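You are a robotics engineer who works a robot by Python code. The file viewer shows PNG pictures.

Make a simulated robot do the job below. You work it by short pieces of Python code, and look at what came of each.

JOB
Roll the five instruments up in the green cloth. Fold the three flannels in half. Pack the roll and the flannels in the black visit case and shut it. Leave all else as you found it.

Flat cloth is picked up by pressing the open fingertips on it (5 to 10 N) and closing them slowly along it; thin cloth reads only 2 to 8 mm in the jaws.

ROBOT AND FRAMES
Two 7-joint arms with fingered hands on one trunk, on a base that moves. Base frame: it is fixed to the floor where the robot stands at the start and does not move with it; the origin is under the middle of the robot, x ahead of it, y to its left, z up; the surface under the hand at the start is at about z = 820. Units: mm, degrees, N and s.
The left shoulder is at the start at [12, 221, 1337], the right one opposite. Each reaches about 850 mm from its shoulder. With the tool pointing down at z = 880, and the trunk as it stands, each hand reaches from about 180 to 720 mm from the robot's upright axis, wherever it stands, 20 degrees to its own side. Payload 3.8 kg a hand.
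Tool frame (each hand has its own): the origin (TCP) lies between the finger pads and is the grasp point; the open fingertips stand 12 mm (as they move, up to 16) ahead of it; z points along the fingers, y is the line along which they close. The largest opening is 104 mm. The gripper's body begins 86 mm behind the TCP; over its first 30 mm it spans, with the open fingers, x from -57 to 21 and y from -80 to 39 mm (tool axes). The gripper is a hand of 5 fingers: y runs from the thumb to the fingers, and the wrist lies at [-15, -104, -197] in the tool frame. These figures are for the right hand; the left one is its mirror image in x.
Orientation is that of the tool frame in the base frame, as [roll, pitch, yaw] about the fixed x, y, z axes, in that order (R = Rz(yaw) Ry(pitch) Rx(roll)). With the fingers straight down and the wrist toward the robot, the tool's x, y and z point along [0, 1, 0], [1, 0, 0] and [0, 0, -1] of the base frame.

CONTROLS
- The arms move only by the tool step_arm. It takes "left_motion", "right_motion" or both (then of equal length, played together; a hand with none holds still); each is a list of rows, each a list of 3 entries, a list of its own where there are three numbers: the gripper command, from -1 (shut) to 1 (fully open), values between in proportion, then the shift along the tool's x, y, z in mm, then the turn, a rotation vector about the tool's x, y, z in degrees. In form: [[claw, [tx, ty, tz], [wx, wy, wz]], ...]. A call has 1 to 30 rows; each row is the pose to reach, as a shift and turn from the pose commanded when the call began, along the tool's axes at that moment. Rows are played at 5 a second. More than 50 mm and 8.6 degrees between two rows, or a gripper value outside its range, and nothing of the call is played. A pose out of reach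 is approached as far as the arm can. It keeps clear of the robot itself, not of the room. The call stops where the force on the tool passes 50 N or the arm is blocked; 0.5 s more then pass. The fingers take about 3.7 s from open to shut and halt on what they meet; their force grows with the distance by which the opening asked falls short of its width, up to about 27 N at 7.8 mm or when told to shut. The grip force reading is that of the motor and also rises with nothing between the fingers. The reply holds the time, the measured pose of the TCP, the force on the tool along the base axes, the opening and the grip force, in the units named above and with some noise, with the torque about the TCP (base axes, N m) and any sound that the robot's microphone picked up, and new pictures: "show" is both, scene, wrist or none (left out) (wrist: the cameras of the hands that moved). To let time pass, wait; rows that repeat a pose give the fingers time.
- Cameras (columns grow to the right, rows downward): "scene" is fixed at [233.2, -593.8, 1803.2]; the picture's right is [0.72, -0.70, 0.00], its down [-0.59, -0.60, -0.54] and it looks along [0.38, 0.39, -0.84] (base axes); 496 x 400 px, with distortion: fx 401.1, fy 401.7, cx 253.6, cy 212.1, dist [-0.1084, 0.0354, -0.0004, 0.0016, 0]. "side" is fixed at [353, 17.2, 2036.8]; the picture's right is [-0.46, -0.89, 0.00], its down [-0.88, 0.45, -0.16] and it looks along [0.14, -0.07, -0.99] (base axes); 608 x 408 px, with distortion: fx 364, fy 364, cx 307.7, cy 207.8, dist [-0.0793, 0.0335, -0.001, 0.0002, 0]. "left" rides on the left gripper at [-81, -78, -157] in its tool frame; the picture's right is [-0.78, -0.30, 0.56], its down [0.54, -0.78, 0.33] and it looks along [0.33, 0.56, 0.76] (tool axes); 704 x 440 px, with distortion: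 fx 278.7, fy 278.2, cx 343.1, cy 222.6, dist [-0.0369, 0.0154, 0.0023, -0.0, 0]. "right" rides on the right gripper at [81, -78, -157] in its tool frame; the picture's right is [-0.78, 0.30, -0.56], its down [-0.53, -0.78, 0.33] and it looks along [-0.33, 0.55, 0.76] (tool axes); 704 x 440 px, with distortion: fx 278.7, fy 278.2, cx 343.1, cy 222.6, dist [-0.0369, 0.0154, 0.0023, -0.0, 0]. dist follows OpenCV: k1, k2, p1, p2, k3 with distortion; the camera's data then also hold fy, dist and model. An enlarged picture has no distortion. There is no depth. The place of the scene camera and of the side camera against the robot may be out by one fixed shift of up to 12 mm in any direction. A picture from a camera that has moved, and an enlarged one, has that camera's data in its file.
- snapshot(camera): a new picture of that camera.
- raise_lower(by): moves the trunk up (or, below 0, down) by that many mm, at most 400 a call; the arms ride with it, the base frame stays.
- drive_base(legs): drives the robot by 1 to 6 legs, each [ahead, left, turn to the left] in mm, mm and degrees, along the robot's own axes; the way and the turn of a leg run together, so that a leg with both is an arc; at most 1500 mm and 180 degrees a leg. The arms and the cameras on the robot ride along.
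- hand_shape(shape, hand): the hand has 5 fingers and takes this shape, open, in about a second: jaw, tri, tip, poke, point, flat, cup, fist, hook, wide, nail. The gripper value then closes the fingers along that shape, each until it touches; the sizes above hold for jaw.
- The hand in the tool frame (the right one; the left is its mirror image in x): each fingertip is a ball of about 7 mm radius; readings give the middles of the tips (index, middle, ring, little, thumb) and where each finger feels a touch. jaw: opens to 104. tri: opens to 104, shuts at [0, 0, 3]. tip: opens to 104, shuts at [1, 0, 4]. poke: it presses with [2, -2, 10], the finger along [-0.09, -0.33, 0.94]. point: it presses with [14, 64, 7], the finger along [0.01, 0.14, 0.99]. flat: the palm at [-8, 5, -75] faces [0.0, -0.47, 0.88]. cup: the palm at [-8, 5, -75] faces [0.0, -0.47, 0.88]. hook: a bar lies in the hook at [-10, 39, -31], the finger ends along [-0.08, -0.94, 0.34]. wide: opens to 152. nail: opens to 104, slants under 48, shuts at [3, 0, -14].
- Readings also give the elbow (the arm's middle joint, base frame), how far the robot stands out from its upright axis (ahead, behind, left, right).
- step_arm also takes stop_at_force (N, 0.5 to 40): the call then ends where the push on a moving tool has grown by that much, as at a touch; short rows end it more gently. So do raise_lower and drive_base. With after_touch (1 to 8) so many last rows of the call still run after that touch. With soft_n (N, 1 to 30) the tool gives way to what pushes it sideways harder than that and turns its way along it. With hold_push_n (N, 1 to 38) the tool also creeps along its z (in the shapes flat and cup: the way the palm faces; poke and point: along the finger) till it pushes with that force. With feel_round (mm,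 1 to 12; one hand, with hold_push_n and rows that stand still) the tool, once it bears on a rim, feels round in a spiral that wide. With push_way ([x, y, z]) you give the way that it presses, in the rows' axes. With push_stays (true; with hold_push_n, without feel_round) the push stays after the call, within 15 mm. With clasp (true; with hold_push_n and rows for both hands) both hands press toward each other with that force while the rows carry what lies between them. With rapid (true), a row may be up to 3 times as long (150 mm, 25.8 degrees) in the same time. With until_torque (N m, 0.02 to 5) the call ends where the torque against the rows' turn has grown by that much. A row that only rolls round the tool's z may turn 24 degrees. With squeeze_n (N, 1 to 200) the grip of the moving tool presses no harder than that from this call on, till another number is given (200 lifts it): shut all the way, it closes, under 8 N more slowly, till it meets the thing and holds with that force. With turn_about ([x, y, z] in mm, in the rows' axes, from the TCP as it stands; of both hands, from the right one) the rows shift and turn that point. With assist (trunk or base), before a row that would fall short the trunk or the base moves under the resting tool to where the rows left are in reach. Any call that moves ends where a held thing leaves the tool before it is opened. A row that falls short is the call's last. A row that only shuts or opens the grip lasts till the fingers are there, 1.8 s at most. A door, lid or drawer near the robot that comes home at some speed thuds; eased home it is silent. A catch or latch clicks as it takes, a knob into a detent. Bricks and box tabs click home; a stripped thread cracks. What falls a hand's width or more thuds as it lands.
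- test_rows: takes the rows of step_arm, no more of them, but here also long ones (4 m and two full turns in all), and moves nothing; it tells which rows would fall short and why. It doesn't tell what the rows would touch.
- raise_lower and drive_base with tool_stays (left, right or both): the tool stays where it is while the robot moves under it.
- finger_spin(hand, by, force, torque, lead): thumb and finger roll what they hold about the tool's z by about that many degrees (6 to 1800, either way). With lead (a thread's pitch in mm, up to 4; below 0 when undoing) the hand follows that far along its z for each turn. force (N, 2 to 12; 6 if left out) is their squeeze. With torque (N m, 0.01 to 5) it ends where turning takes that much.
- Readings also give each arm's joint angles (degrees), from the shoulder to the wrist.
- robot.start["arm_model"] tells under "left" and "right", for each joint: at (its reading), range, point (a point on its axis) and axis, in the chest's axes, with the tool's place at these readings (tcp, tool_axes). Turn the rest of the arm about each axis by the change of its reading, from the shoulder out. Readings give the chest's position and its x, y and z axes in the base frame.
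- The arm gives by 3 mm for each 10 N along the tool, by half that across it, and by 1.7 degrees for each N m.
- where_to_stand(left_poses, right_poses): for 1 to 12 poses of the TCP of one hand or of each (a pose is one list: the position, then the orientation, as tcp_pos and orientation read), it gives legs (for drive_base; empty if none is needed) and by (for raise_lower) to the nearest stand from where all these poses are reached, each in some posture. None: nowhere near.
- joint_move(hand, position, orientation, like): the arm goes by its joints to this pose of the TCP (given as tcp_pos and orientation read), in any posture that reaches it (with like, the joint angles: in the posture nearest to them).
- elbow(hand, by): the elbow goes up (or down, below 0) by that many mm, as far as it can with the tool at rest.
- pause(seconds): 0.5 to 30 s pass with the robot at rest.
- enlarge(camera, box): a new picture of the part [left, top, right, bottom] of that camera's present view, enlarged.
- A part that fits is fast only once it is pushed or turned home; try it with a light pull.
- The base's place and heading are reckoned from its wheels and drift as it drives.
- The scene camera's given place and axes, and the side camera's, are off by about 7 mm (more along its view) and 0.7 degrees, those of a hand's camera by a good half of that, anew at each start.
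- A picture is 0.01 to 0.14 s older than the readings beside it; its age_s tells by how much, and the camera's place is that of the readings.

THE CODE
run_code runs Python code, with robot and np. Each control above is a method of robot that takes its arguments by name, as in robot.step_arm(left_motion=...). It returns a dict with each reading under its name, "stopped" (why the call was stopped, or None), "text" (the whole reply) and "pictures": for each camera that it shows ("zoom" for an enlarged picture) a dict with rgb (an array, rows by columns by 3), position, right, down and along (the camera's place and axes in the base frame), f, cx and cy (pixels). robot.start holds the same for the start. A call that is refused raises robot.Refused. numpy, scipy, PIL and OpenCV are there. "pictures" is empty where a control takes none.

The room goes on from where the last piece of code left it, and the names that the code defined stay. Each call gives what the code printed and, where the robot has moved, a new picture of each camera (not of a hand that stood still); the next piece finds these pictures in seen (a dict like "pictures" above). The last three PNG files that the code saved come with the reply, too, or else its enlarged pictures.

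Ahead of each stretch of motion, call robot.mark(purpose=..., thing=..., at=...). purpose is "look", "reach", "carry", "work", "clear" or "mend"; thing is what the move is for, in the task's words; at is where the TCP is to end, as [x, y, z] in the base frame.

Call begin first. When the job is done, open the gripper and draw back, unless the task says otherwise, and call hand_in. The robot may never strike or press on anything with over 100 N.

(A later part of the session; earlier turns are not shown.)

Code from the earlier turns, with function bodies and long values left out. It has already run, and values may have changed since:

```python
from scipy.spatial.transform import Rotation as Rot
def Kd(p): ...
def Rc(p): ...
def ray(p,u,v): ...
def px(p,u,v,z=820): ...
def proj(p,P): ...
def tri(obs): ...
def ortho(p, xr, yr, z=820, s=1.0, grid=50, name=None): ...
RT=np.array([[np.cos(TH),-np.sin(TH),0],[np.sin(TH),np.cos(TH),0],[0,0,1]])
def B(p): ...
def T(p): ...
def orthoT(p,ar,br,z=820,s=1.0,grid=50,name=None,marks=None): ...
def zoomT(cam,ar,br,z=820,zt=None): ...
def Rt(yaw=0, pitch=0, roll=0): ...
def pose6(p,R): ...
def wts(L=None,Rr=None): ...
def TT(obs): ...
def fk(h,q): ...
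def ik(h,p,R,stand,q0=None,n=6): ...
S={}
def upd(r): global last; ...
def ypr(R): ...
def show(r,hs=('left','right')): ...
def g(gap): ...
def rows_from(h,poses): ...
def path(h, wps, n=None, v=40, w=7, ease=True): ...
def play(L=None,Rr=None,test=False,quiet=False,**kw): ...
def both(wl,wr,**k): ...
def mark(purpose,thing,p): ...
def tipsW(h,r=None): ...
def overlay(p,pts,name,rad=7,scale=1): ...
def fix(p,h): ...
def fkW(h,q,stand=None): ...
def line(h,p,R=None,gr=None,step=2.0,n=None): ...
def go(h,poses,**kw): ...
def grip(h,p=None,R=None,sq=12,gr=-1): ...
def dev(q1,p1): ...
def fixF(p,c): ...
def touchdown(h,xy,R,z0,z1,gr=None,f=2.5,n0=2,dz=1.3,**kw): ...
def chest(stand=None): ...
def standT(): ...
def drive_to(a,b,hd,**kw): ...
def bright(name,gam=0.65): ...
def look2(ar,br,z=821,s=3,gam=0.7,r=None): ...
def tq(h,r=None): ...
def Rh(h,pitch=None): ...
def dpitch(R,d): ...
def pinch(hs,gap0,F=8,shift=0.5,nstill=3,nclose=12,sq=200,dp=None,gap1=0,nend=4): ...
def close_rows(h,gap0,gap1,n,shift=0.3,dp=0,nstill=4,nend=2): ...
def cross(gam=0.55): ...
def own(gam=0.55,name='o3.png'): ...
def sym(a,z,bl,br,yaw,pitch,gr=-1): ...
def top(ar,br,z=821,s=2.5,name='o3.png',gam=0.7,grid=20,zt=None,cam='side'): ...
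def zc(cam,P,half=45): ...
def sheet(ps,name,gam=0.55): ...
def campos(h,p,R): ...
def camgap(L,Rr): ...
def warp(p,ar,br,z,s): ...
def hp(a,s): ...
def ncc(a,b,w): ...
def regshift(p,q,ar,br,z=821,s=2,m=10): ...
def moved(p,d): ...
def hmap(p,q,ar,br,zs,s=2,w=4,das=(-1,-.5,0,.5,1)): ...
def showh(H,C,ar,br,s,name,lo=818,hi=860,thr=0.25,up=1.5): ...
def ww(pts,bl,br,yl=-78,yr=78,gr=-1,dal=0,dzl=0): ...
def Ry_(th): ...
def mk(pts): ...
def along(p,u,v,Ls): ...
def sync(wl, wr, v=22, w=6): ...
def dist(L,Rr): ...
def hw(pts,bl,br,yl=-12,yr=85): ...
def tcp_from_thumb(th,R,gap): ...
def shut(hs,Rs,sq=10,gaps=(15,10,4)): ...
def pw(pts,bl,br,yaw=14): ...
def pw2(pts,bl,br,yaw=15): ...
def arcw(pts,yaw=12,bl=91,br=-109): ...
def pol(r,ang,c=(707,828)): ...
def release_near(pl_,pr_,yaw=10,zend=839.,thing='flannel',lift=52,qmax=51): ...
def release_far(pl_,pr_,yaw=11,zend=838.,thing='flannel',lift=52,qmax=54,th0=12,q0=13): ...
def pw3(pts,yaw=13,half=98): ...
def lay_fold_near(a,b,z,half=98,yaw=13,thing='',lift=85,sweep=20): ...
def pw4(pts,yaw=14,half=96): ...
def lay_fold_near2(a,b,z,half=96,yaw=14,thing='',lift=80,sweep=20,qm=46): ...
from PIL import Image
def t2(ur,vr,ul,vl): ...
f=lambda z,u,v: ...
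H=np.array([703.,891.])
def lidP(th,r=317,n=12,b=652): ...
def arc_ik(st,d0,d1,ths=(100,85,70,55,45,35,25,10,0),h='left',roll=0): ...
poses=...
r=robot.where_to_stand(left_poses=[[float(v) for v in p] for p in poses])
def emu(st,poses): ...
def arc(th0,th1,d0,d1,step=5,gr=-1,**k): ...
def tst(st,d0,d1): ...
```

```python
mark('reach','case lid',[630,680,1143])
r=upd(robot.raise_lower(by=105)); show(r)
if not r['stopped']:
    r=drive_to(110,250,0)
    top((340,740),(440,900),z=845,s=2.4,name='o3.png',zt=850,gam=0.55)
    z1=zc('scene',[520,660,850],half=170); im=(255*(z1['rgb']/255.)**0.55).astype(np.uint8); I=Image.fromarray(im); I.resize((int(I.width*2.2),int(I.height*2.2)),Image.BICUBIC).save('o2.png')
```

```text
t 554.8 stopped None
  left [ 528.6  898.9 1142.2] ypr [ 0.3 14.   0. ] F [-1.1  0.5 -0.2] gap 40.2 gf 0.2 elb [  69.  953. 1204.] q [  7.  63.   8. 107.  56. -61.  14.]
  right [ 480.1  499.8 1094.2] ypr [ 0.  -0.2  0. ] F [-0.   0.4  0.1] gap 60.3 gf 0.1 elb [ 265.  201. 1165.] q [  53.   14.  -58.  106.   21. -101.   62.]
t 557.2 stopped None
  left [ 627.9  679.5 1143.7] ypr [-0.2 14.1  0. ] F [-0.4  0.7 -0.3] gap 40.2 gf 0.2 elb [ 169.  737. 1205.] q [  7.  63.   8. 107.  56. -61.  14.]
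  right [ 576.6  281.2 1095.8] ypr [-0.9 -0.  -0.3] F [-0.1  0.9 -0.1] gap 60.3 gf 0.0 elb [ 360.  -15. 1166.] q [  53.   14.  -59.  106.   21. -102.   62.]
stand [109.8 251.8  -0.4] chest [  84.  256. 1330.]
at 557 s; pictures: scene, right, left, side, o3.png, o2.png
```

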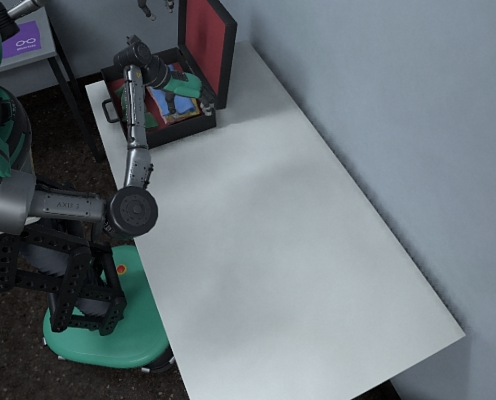

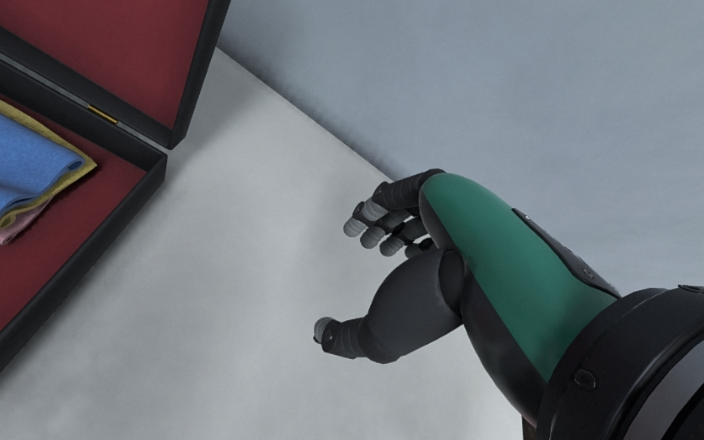

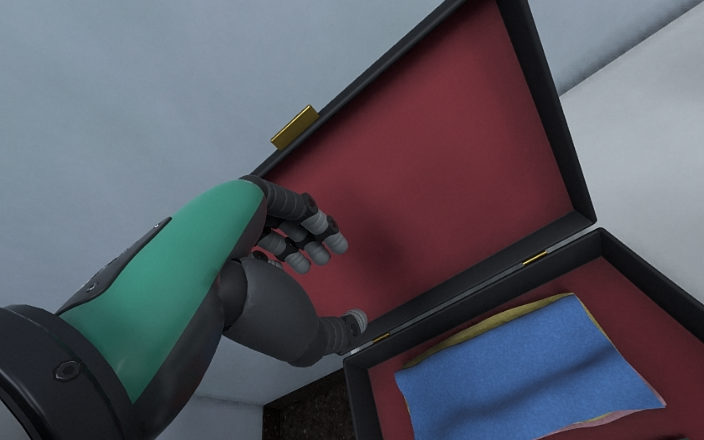

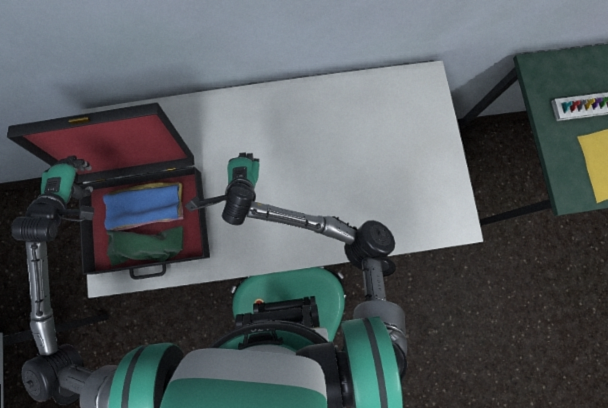

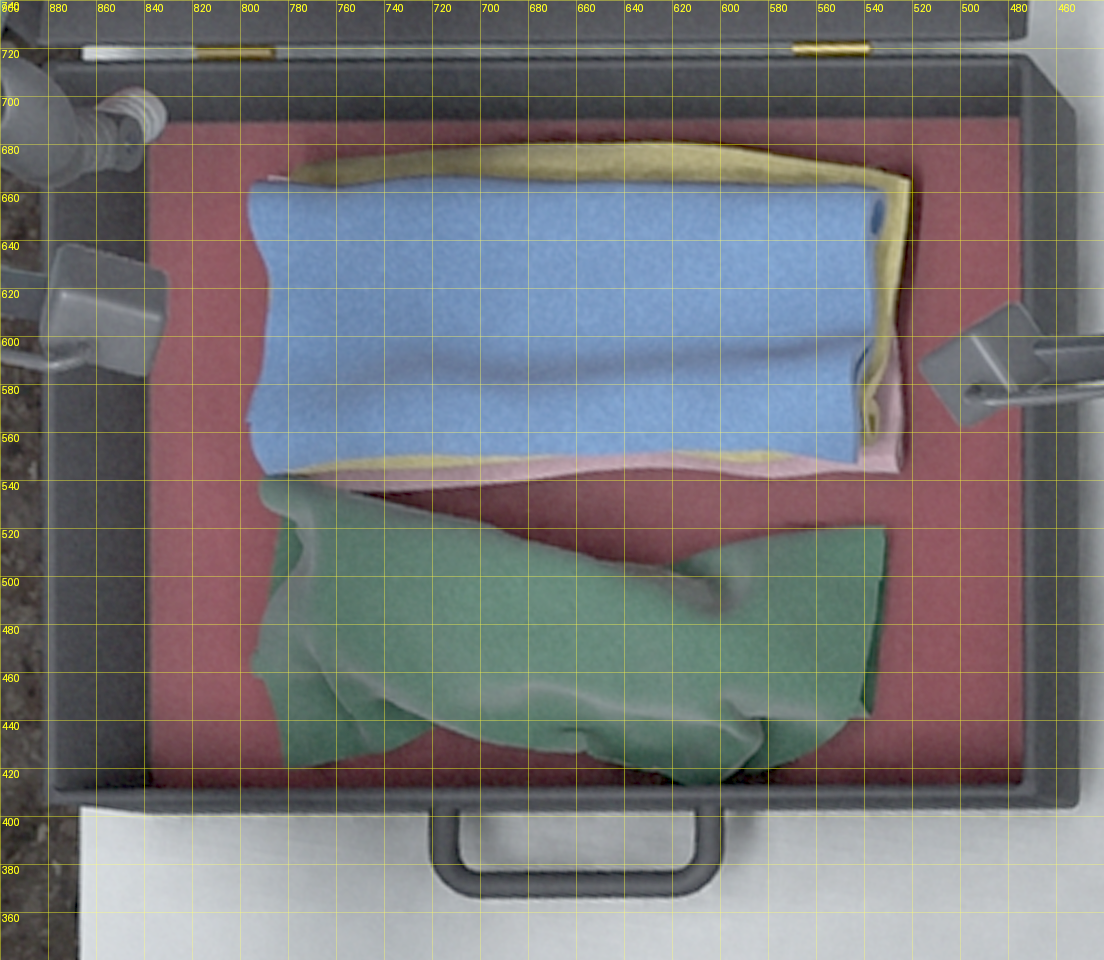

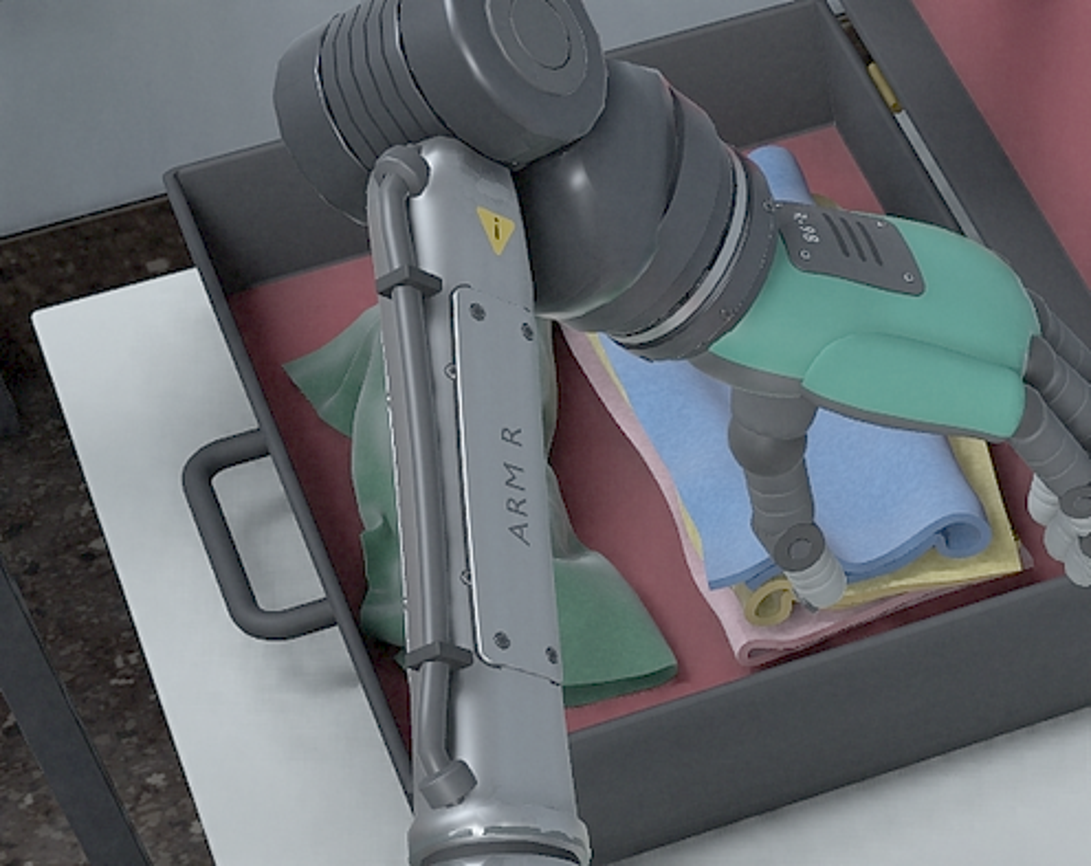

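```python
zl=fix(robot.enlarge(camera='left',box=[250,85,350,165])['pictures']['zoom'],'left')
im=(255*(zl['rgb']/255.)**0.55).astype(np.uint8); Image.fromarray(im).save('o1.png'); print(im.shape)
pl0=fix(robot.snapshot(camera='left')['pictures']['left'],'left')
im=(255*(pl0['rgb']/255.)**0.55).astype(np.uint8); Image.fromarray(im).resize((1408,880),Image.BICUBIC).save('o2.png')
```

```text
(442, 704, 3)
at 557 s; pictures: o1.png, o2.png
```

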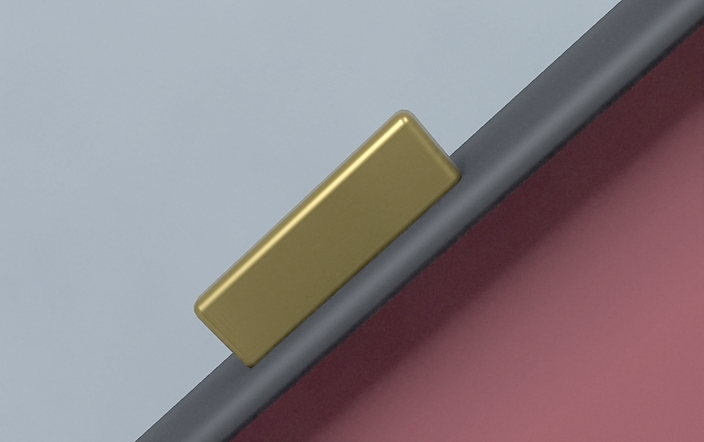

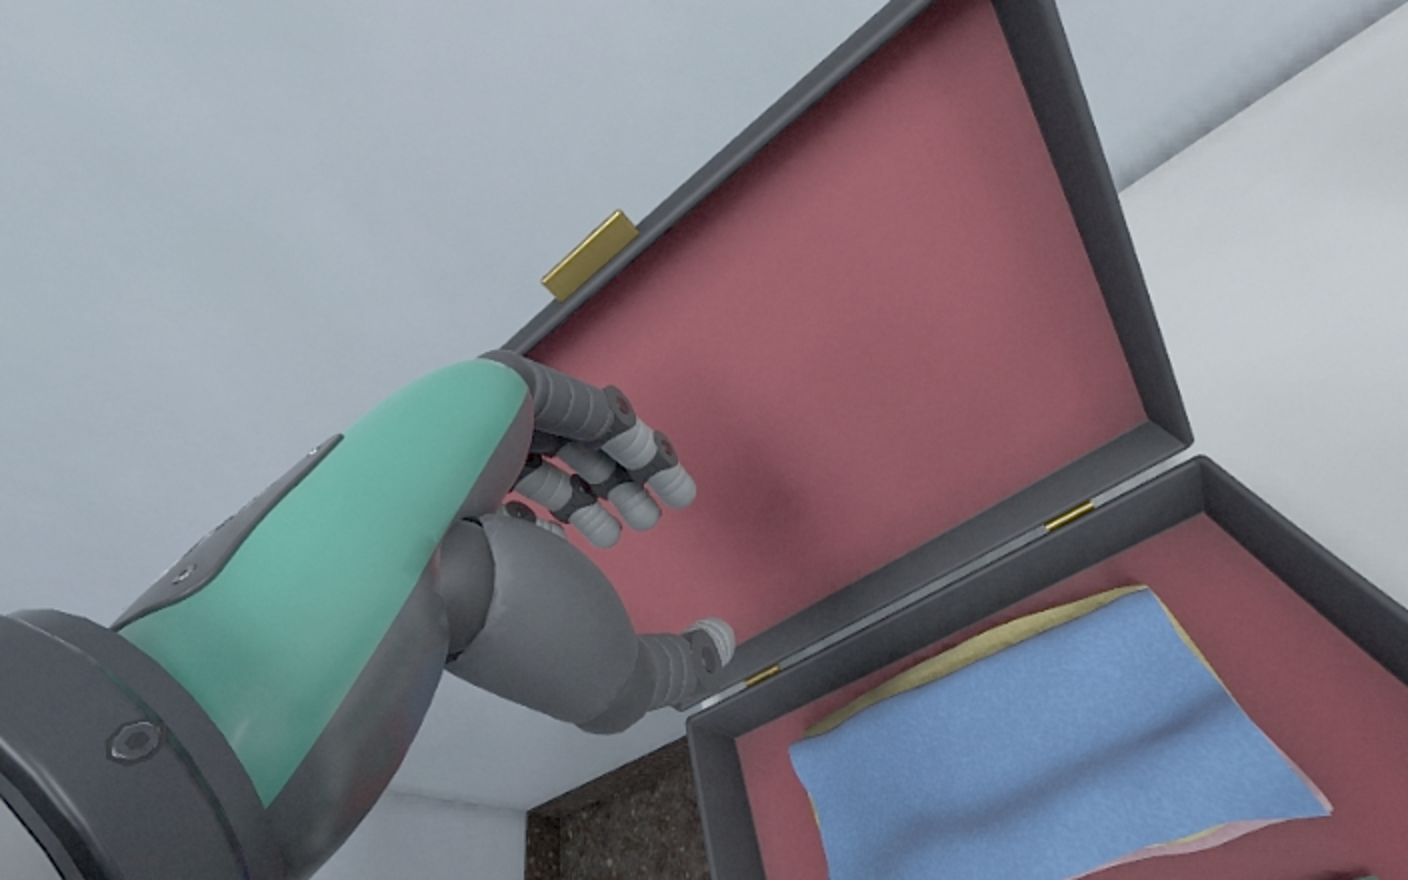

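```python
zs=fixF(robot.enlarge(camera='side',box=[45,95,115,145])['pictures']['zoom'],'side')
def T3(obs): X,e=tri(obs); return T(X).round(1),e
print('base L',T3([(zl,249,369),(zs,240,242)])); print('base R',T3([(zl,463,178),(zs,396,218)]))
print('top near L',T3([(zl,196,312),(zs,213,221)])); print('top near R',T3([(zl,408,116),(zs,372,196)]))
prr=fix(robot.snapshot(camera='right')['pictures']['right'],'right')
print('hinge R',T3([(pl0,1070/2-.25,515/2-.25),(prr,103,114)]), T(px(pl0,1070/2-.25,515/2-.25,891)).round(1), T(px(prr,103,114,891)).round(1))
print('hinge L', T(px(pl0,763/2-.25,677/2-.25,891)).round(1))
ss=fixF(robot.snapshot(camera='side')['pictures']['side'],'side')
print(T(pl0['position']))
for nm,(u,v) in {'baseL':(249,369),'baseR':(463,178),'topL':(196,312),'topR':(408,116)}.items():
    d=T(ray(zl,u,v)); o=T(zl['position']); print(nm,[(o+d*(a-o[0])/d[0]).round(1) for a in (760,767,774)])
```

```text
base L (array([ 763.8,  688.1, 1186. ]), [35.0, 23.1])
base R (array([ 766.7,  638.6, 1184.7]), [32.7, 20.6])
top near L (array([ 765.2,  687.5, 1199.2]), [34.4, 22.4])
top near R (array([ 768.4,  638.5, 1197.7]), [35.4, 22.0])
hinge R (array([703.8, 545. , 885.2]), [2.4, 2.6]) [704.2 545.3 891. ] [697.2 541.7 891. ]
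hinge L [697.5 788.3 891. ]
[ 515.03024555  595.09163654 1277.2666    ]
baseL [array([ 760. ,  692.4, 1189.8]), array([ 767. ,  695.1, 1187.3]), array([ 774. ,  697.9, 1184.8])]
baseR [array([ 760. ,  642.1, 1189.9]), array([ 767. ,  643.4, 1187.4]), array([ 774. ,  644.8, 1184.9])]
topL [array([ 760. ,  691. , 1203.1]), array([ 767. ,  693.8, 1200.9]), array([ 774. ,  696.5, 1198.8])]
topR [array([ 760. ,  642. , 1203.1]), array([ 767. ,  643.4, 1201. ]), array([ 774. ,  644.7, 1198.9])]
at 557 s; pictures: 1009_zoom.png
```

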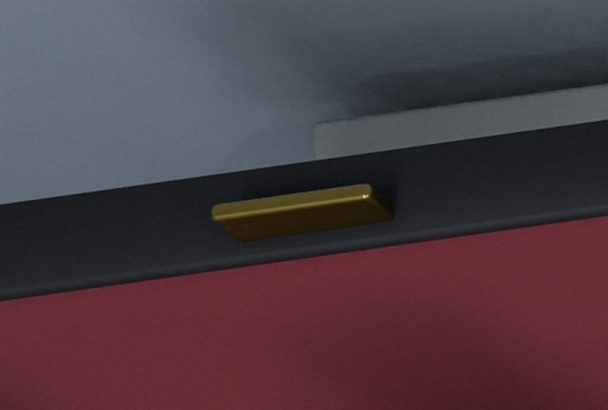

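```python
YW=1.5
H=np.array([701.,890.]); BC=666.
def lidP(th,r=314,n=11.5,b=0):
    t=np.radians(th); u=-r*np.cos(t)+n*np.sin(t); y=np.radians(YW)
    return np.array([H[0]+u*np.cos(y)-b*np.sin(y),BC+u*np.sin(y)+b*np.cos(y),H[1]+r*np.sin(t)+n*np.cos(t)])
def lidR(th,d): return Rt(YW,90-th+d,0)
print(lidP(100),lidP(0))
rows=path('left',[([660,676,1205],Rt(1,9,0),g(30)),([715,670,1236],Rt(YW,3,0),g(22)),(lidP(100,r=342,b=-3),lidR(100,8),g(20))],v=24)
A=[(lidP(th,r=315,b=-3),lidR(th,-6+10*th/100),-1) for th in np.arange(100,-0.1,-5)]
ok=go('left',rows,test=True); go('left',[rows[len(rows)//2],rows[-1]]+A,test=True)
if ok:
    mark('reach','case lid',lidP(100,r=315,b=-3))
    r=go('left',rows)
    zl2=zc('left',lidP(100,r=320),half=50); im=(255*(zl2['rgb']/255.)**0.55).astype(np.uint8); Image.fromarray(im).save('o1.png')
```

```text
[ 766.82825152  667.72377343 1197.2326804 ] [387.10759996 657.78043823 901.5       ]
TEST 11 every row is in reach
TEST 23 every row is in reach
t 559.8 stopped None
  left [ 771.9  664.6 1225.3] ypr [ 1.4 -2.  -0.1] F [-0.6 -0.  -0.8] gap 18.8 gf 0.1 elb [ 374.  629. 1300.] q [ 78.  35. -30.  47.  44. -82.  -4.]
  | left joints allow a turn about the tool's z of: [20.0, -70.0]
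at 560 s; pictures: scene, left, side, o1.png
```

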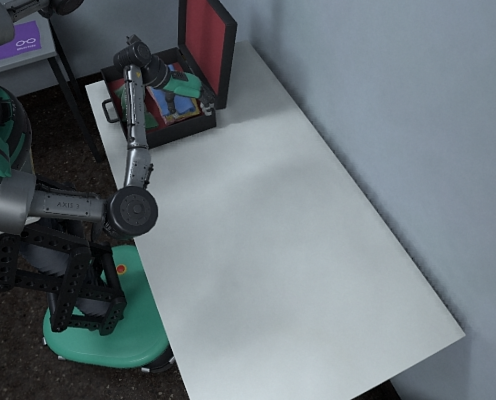

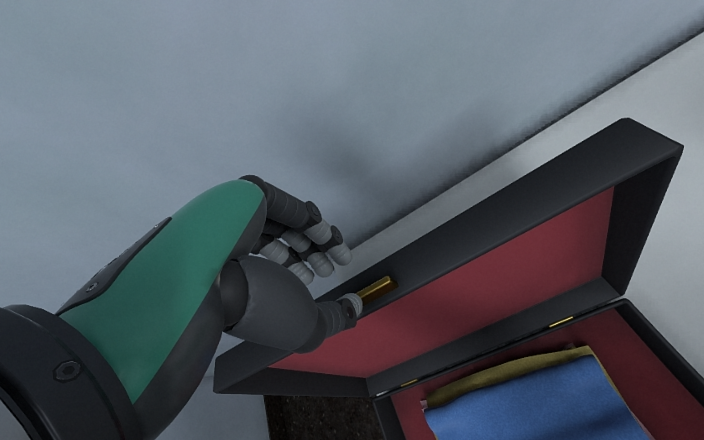

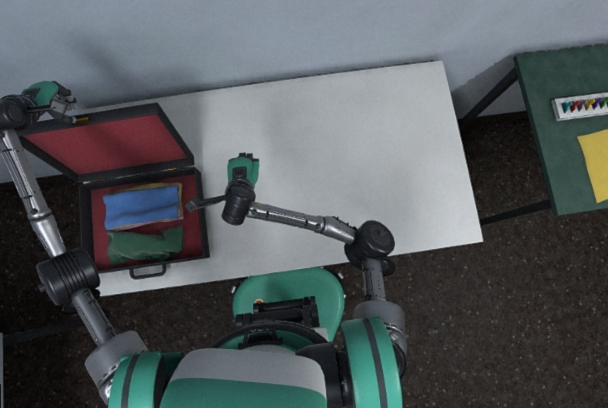

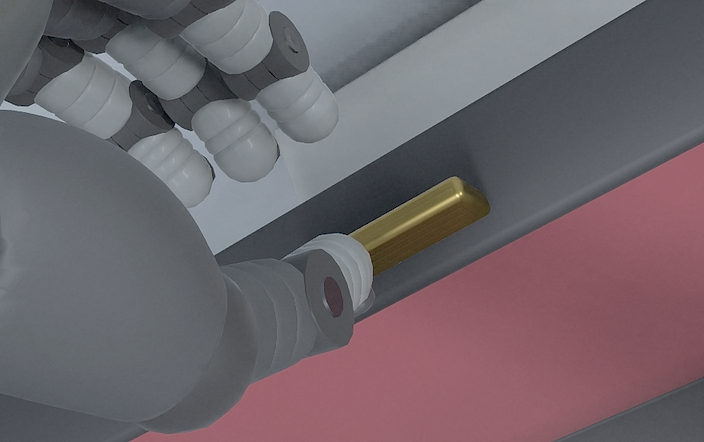

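```python
print('base R',T3([(zl,463,178),(zl2,492,214)]))
print('top near R',T3([(zl,408,116),(zl2,463,194)]))
print('top far R',T(px(zl2,457,176,1200)).round(1))
pl1=fix(robot.snapshot(camera='left')['pictures']['left'],'left')
print('hinge R',T3([(pl0,1070/2-.25,515/2-.25),(pl1,561,322)]),'hinge L',T3([(pl0,763/2-.25,677/2-.25),(pl1,408,382)]))
print(np.round(tipsW('left'),1))
# tips as seen
for P in tipsW('left'): print(proj(zl2,B(P)).round())
```

```text
base R (array([ 758.5,  641.3, 1190.3]), [3.0, 2.3])
top near R (array([ 761.7,  641.7, 1202.4]), [4.0, 3.1])
top far R [ 766.6  641.6 1200. ]
hinge R (array([701.5, 545.4, 896.3]), [0.5, 0.6]) hinge L (array([698. , 788.3, 889.9]), [0.3, 0.3])
[[ 788.5  659.4 1221.2]
 [ 788.6  676.1 1220.8]
 [ 789.5  691.9 1223.6]
 [ 791.3  708.4 1237.2]
 [ 754.   664.8 1223.2]]
[[311. 108.]]
[[254. 143.]]
[[193. 169.]]
[[ 99. 185.]]
[[335. 267.]]
at 560 s; pictures: none, as the robot has not moved
```

```python
Rq=Rt(YW,-7,0)
rows=line('left',[765.5,663,1211],Rq,g(15),n=4)+[(np.array([763.5+(z-1200)*0.17,663,z]),Rq,g(15)) for z in np.arange(1209,1195,-1.5)]
if go('left',rows,test=True):
    r=go('left',rows,stop_at_force=2)
    zl3=zc('left',S['left'][0],half=45); im=(255*(zl3['rgb']/255.)**0.55).astype(np.uint8); Image.fromarray(im).save('o1.png')
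    zs2=robot.enlarge(camera='side',box=[45,95,115,145])['pictures']['zoom']; im=(255*(zs2['rgb']/255.)**0.55).astype(np.uint8); Image.fromarray(im).save('o2.png')
```

```text
TEST 14 every row is in reach
t 563.3 stopped stopped in row 14 (left hand): the force on the tool changed by as much as was asked; the commanded pose now lies on the row's line, as far along as the tool got
  left [ 763.4  663.4 1197.1] ypr [ 1.6 -7.1  0.3] F [0.6 0.2 0. ] gap 14.6 gf 0.1 elb [ 377.  623. 1298.] q [ 78.  33. -31.  44.  44. -83.  -4.]
  | left joints allow a turn about the tool's z of: [20.0, -60.0]
  | stopped in row 14 (left hand): the force on the tool changed by as much as was asked; the commanded pose now lies on the row's line, as far along as the tool got
at 563 s; pictures: scene, left, side, o1.png, o2.png
```

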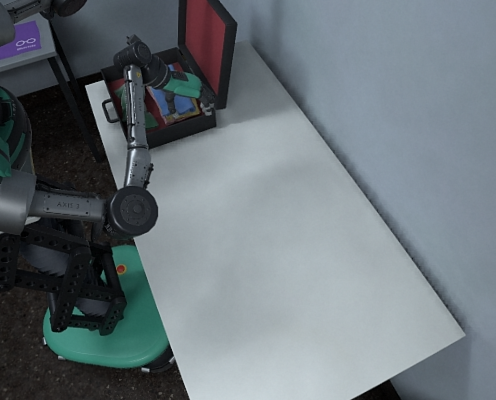

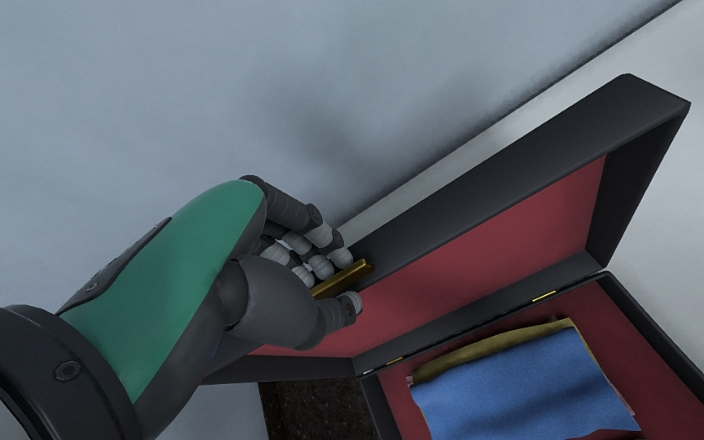

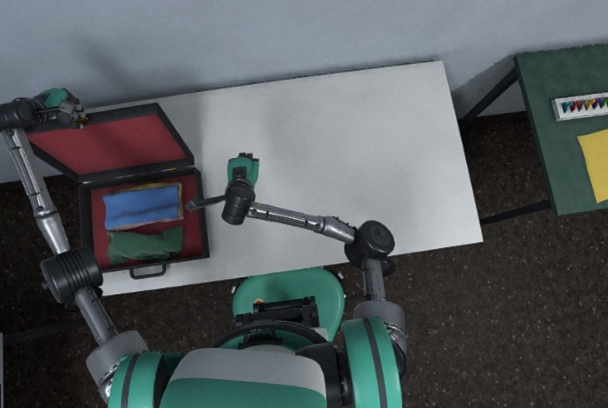

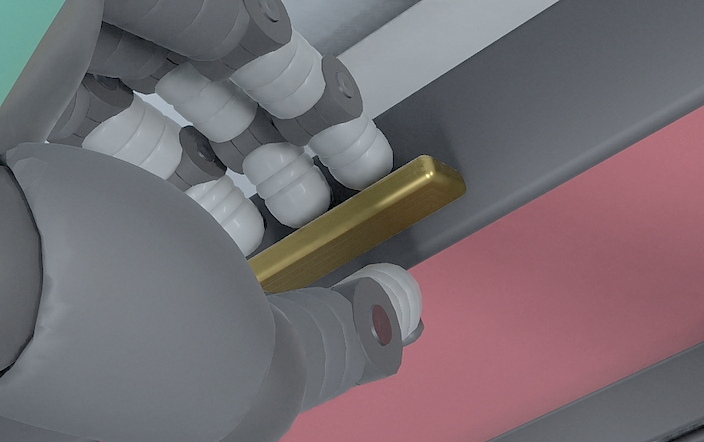

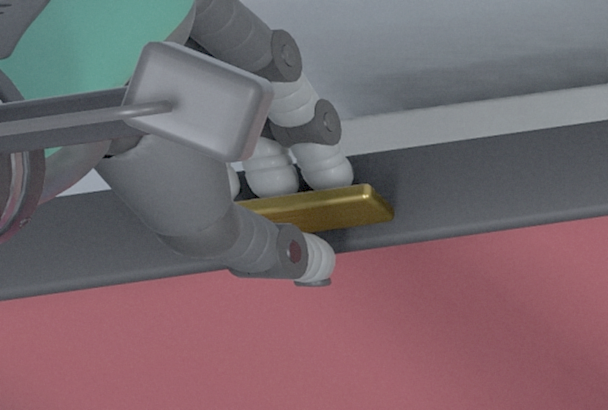

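```python
p0=S['left'][0]+[0,0,0.5]
r=go('left',[(p0,Rq,g(9)),(p0,Rq,-1)],squeeze_n=12,quiet=True)
for k in range(3):
    if last['left_finger_force']>9: break
    upd(robot.pause(seconds=0.5))
show(last,['left']); print(last['left_fingertips'],tq('left'))
zl3=zc('left',S['left'][0],half=45); im=(255*(zl3['rgb']/255.)**0.55).astype(np.uint8); Image.fromarray(im).save('o1.png')
d=S['left'][0]-[700,663,891]; print(np.hypot(d[0],d[2]),np.degrees(np.arctan2(d[2],-d[0])))
```

```text
t 565.2 stopped None
  left [ 763.2  662.9 1197.4] ypr [ 1.6 -6.9 -0.4] F [ 0.9 -1.4 -0.4] gap 3.5 gf 12.0 elb [ 376.  625. 1297.] q [ 77.  34. -31.  44.  44. -83.  -4.]
  | left_touch: [[-5.7, 2.9, 4.0], [11.7, 3.9, 2.3], [28.1, 4.2, -1.9], -, [-0.1, -2.9, 2.2]]
  | left joints allow a turn about the tool's z of: [20.0, -60.0]
[[-5.5, 9.0, 4.7], [10.7, 9.1, 3.8], [28.5, 9.6, 0.2], [41.8, 4.6, -11.9], [0.6, -7.9, 1.6]] [ 0.08  -0.039  0.065]
312.8433944549474 101.64876081978609
at 565 s; pictures: scene, left, side, o1.png
```

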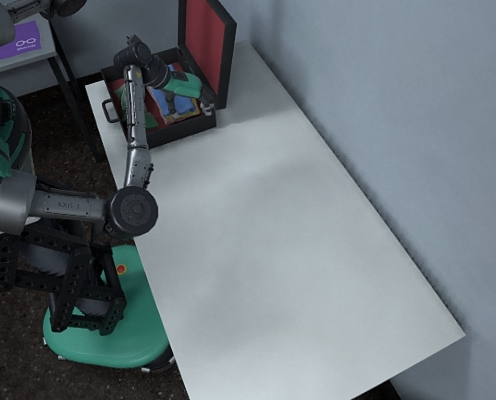

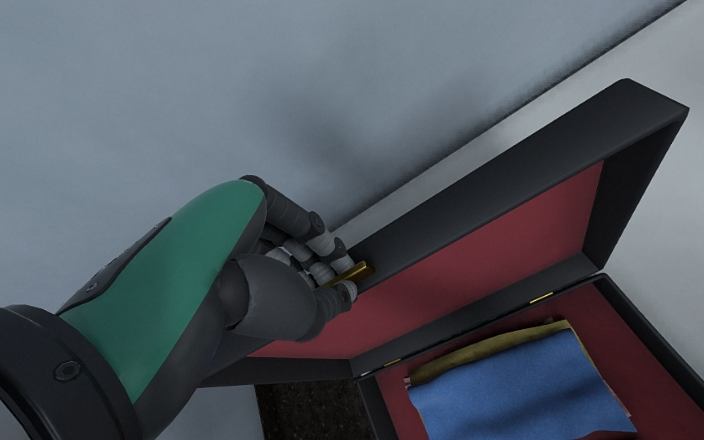

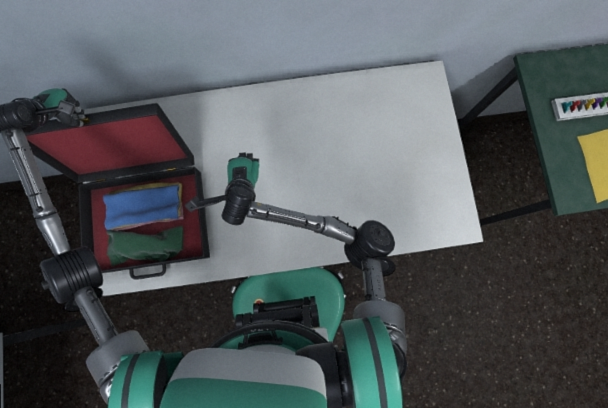

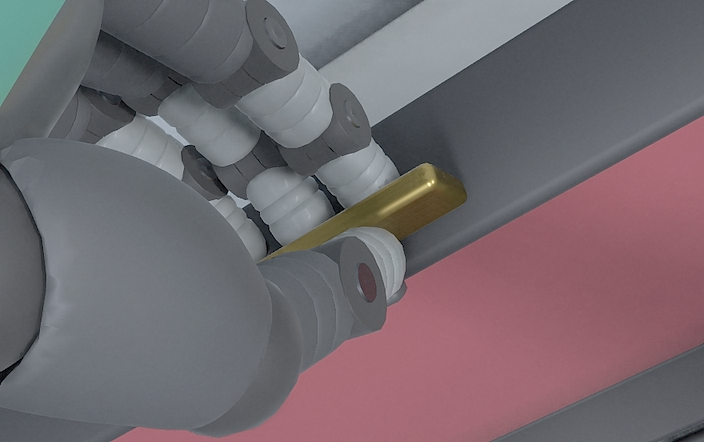

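```python
p0=S['left'][0].copy()
H=np.array([700.,889.5]); BC=663.-1.65
d=np.array([p0[0]-H[0],p0[2]-H[1]]); RR_=np.hypot(*d); al=np.degrees(np.arctan2(d[1],-d[0])); NN=RR_*np.sin(np.radians(al-100)); R0r=RR_*np.cos(np.radians(al-100))
print(R0r,NN,lidP(100,r=R0r,n=NN),p0)
def seg(th0,th1,n,dfun,ease=(True,True),**k):
    wt=np.ones(n)
    if ease[0]: wt[0]=0.3; wt[1]=0.7
    if ease[1]: wt[-1]=0.3; wt[-2]=0.7
    ths=th0+(th1-th0)*np.cumsum(wt)/wt.sum()
    return [(lidP(t,r=k.get('r',R0r),n=NN),lidR(t,dfun(t)),-1) for t in ths]
dfun=lambda t: float(np.interp(t,[0,50,100],[-3,3,3]))
def radt(th):
    F=T(last['left_contact_force']); t=np.radians(th); print('radial(out)',round(F@np.array([-np.cos(t),0,np.sin(t)]),1),'normal(open dir)',round(F@np.array([np.sin(t),0,np.cos(t)]),1),'b',round(F[1],1))
go('left',seg(100,0,25,dfun),test=True)
mark('work','case lid',lidP(0,r=R0r,n=NN))
r=go('left',seg(100,70,10,dfun)); radt(70)
zl3=zc('left',S['left'][0],half=45); im=(255*(zl3['rgb']/255.)**0.55).astype(np.uint8); Image.fromarray(im).save('o1.png')
```

```text
314.19108601255607 8.740762229027974 [ 763.14503429  663.00351092 1197.4       ] [ 763.16667994  662.87726514 1197.4       ]
TEST 25 every row is in reach
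t 567.5 stopped None
  left [ 601.1  660.  1187.6] ypr [ 1.3 23.2  0.3] F [ 0.4  1.5 -2.7] gap 3.4 gf 11.6 elb [ 136.  732. 1187.] q [ -7.  59.  24. 121.  50. -60.  19.]
  | left_touch: [[-5.6, 4.4, 3.7], [12.2, 3.1, 3.0], [28.5, 3.7, -0.7], -, [-0.1, -3.6, 3.1]]
  | left joints allow a turn about the tool's z of: [190.0, -80.0]
radial(out) -2.7 normal(open dir) -0.5 b 1.5
at 567 s; pictures: scene, left, side, o1.png
```

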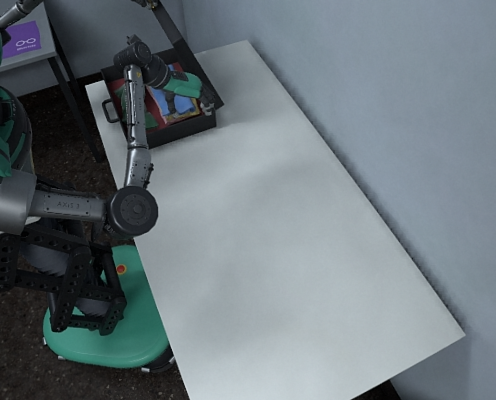

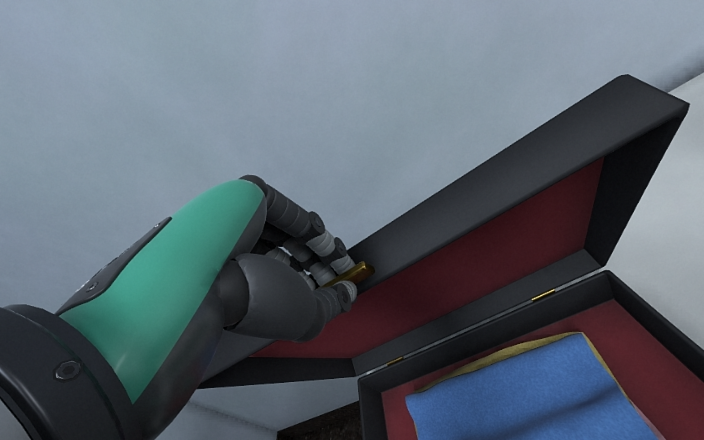

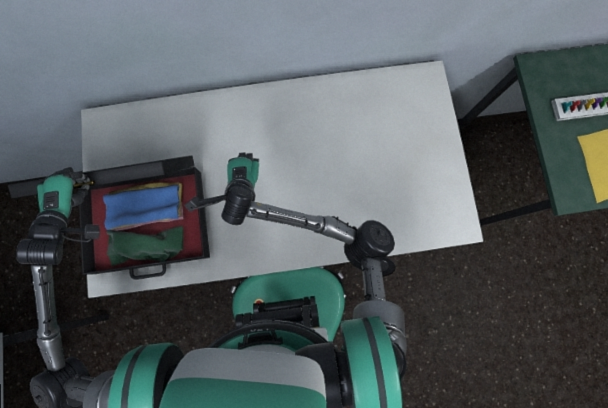

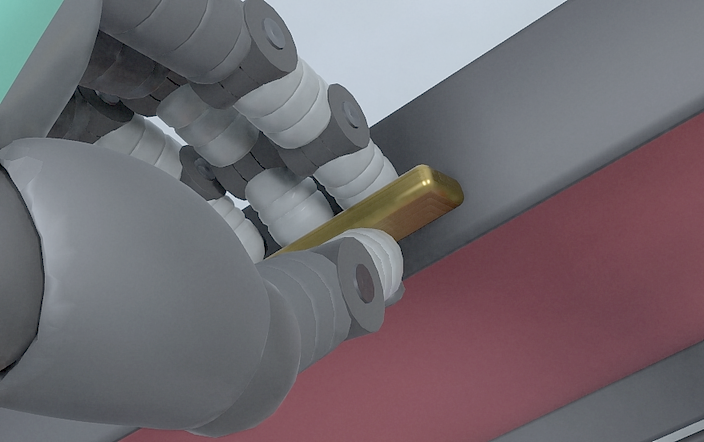

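```python
R1r=R0r-0.8
rows=seg(70,25,14,dfun,r=R1r)
if go('left',rows,test=True):
    r=go('left',rows); radt(25)
    zl3=zc('left',S['left'][0],half=45); im=(255*(zl3['rgb']/255.)**0.55).astype(np.uint8); Image.fromarray(im).save('o1.png')
    go('left',seg(25,-1,10,dfun,r=R1r),test=True)
```

```text
TEST 14 every row is in reach
t 570.7 stopped None
  left [ 418.4  653.7 1030.2] ypr [ 1.8 64.9 -0.5] F [ 1.3  3.6 -2.5] gap 2.0 gf 11.4 elb [ -84.  630. 1192.] q [-62.  29.  22. 119.  35.  40.   2.]
  | left_touch: [[-5.4, 2.3, 3.4], [10.4, 2.8, 3.1], [27.8, 2.6, -0.7], -, [-0.1, -3.9, 3.0]]
  | left joints allow a turn about the tool's z of: [180.0, -50.0]
radial(out) -2.2 normal(open dir) -1.7 b 3.6
TEST 10 every row is in reach
at 571 s; pictures: scene, left, side, o1.png
```

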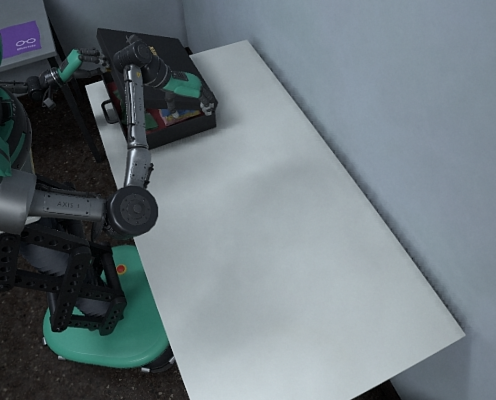

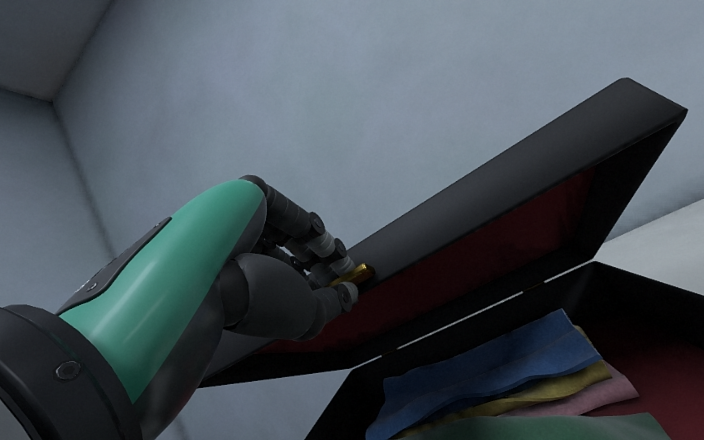

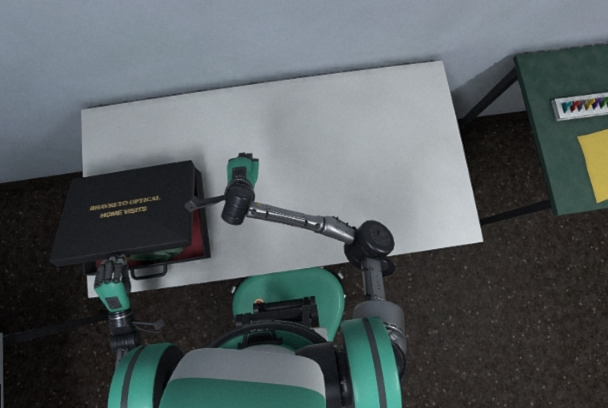

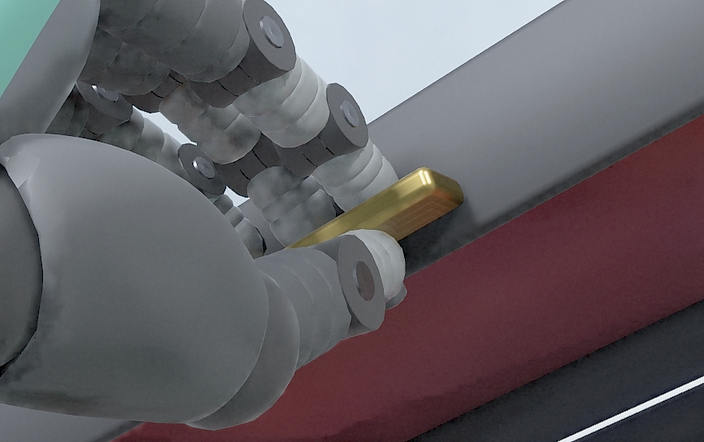

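```python
BC+=1.5; R1r=R0r-1.2
dfun=lambda t: float(np.interp(t,[0,25,50,100],[-6,0,3,3]))
rows=seg(25,3.5,9,dfun,r=R1r)
r=go('left',rows); radt(3.5)
zl3=zc('left',S['left'][0],half=70); im=(255*(zl3['rgb']/255.)**0.5).astype(np.uint8); Image.fromarray(im).save('o1.png')
z1=zc('scene',[370,660,880],half=120); im=(255*(z1['rgb']/255.)**0.55).astype(np.uint8); I=Image.fromarray(im); I.resize((int(I.width*2),int(I.height*2)),Image.BICUBIC).save('o2.png')
```

```text
t 573.0 stopped None
  left [386.3 653.8 918.5] ypr [ 0.9 81.2  0.7] F [-3.7  2.1 -0.8] gap 3.4 gf 12.3 elb [ -17.  603. 1106.] q [-38.  25.   4.  77.  24.  77.   8.]
  | left_touch: [[-7.7, 5.2, 8.1], [10.8, 1.5, 3.8], -, -, [-1.1, -4.2, 1.2]]
  | left joints allow a turn about the tool's z of: [150.0, -160.0]
radial(out) 3.6 normal(open dir) -1.0 b 2.1
at 573 s; pictures: scene, left, side, o1.png, o2.png
```

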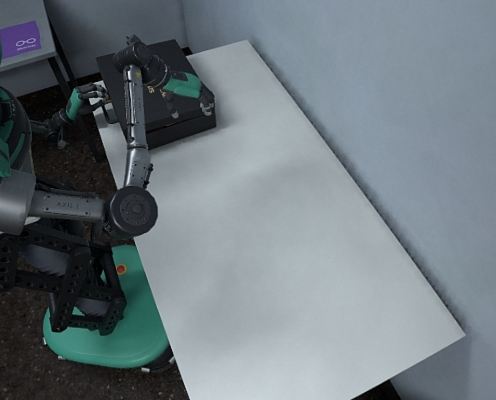

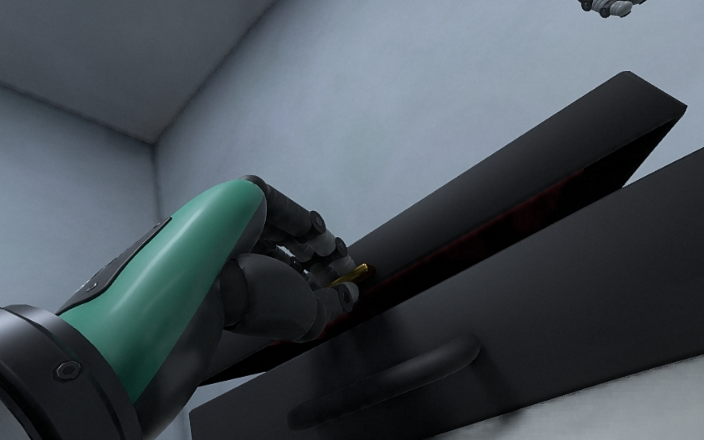

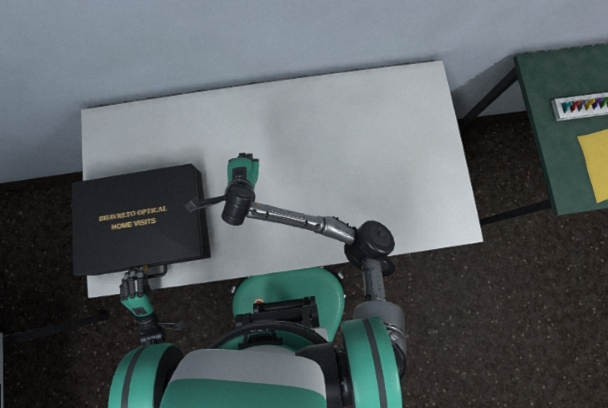

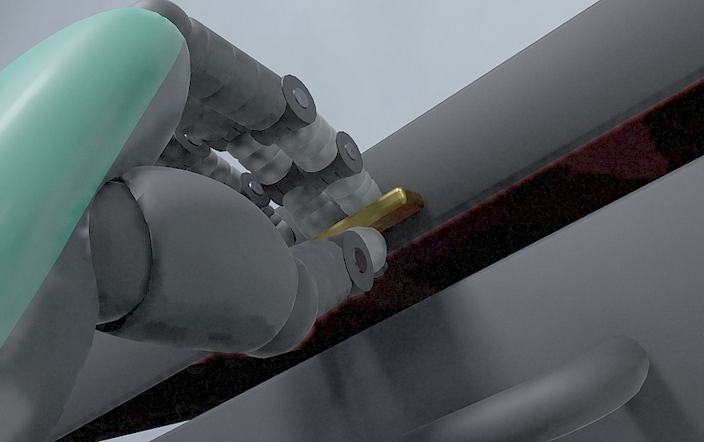

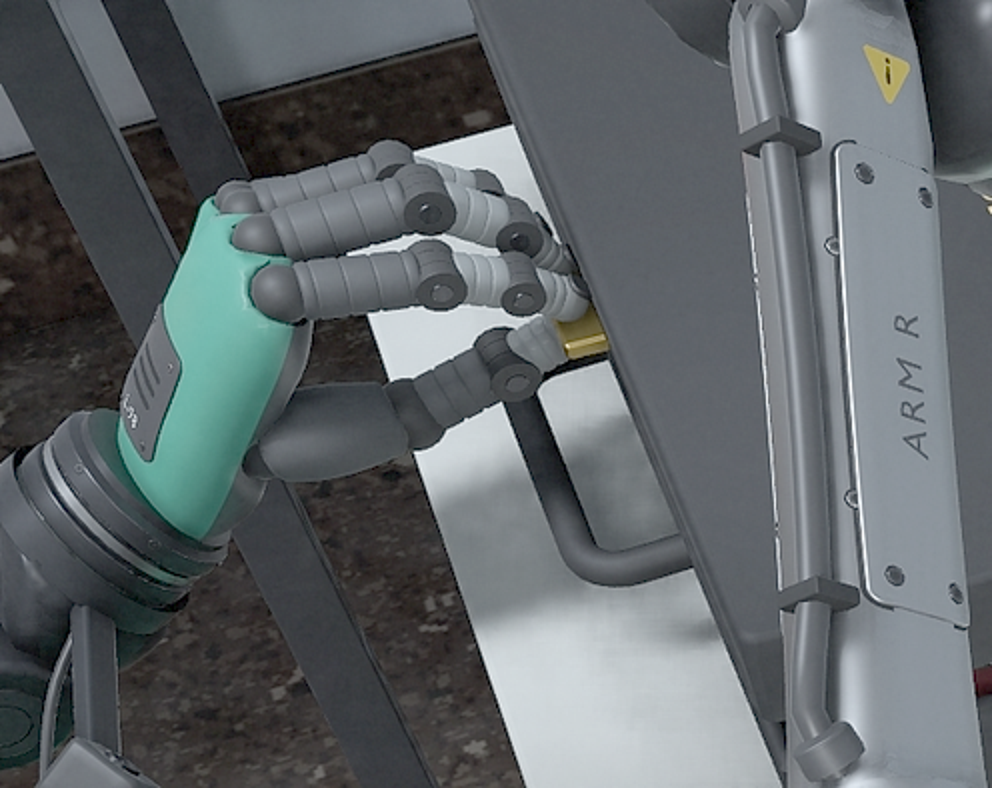

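```python
p0=S['left'][0].copy()
rows=[]
for k in range(1,16):
    z=p0[2]-2*k; f=min(1,k/10)
    rows.append((np.array([p0[0]-1.4*f,p0[1]+0.7*f,z]),Rt(1.2,81.2+3.3*f,0.3),-1))
r=go('left',rows,stop_at_force=9)
print([l for l in r['text'].split('\n') if 'sound' in l or 'click' in l or 'thud' in l or 'heard' in l], [k for k in r if 'sound' in k])
pl2=fix(robot.snapshot(camera='left')['pictures']['left'],'left')
im=(255*(pl2['rgb']/255.)**0.45).astype(np.uint8); Image.fromarray(im).resize((1408,880),Image.BICUBIC).save('o1.png')
```

```text
t 576.2 stopped stopped in row 13 (left hand): the force on the tool changed by as much as was asked; the commanded pose now lies on the row's line, as far along as the tool got
  left [384.6 653.7 899.2] ypr [ 2.5 85.  -1.1] F [-2.2 -0.4  0.1] gap 3.6 gf 11.9 elb [  10.  595. 1087.] q [-31.  24.   1.  66.  22.  85.  10.]
  | left_touch: [[-7.2, 6.3, 7.3], [11.6, 3.6, 4.4], [26.8, 2.2, 0.1], -, [-1.0, -1.9, 1.7]]
  | left joints allow a turn about the tool's z of: [150.0, -180.0]
  | stopped in row 13 (left hand): the force on the tool changed by as much as was asked; the commanded pose now lies on the row's line, as far along as the tool got
[] []
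at 576 s; pictures: scene, left, side, o1.png
```

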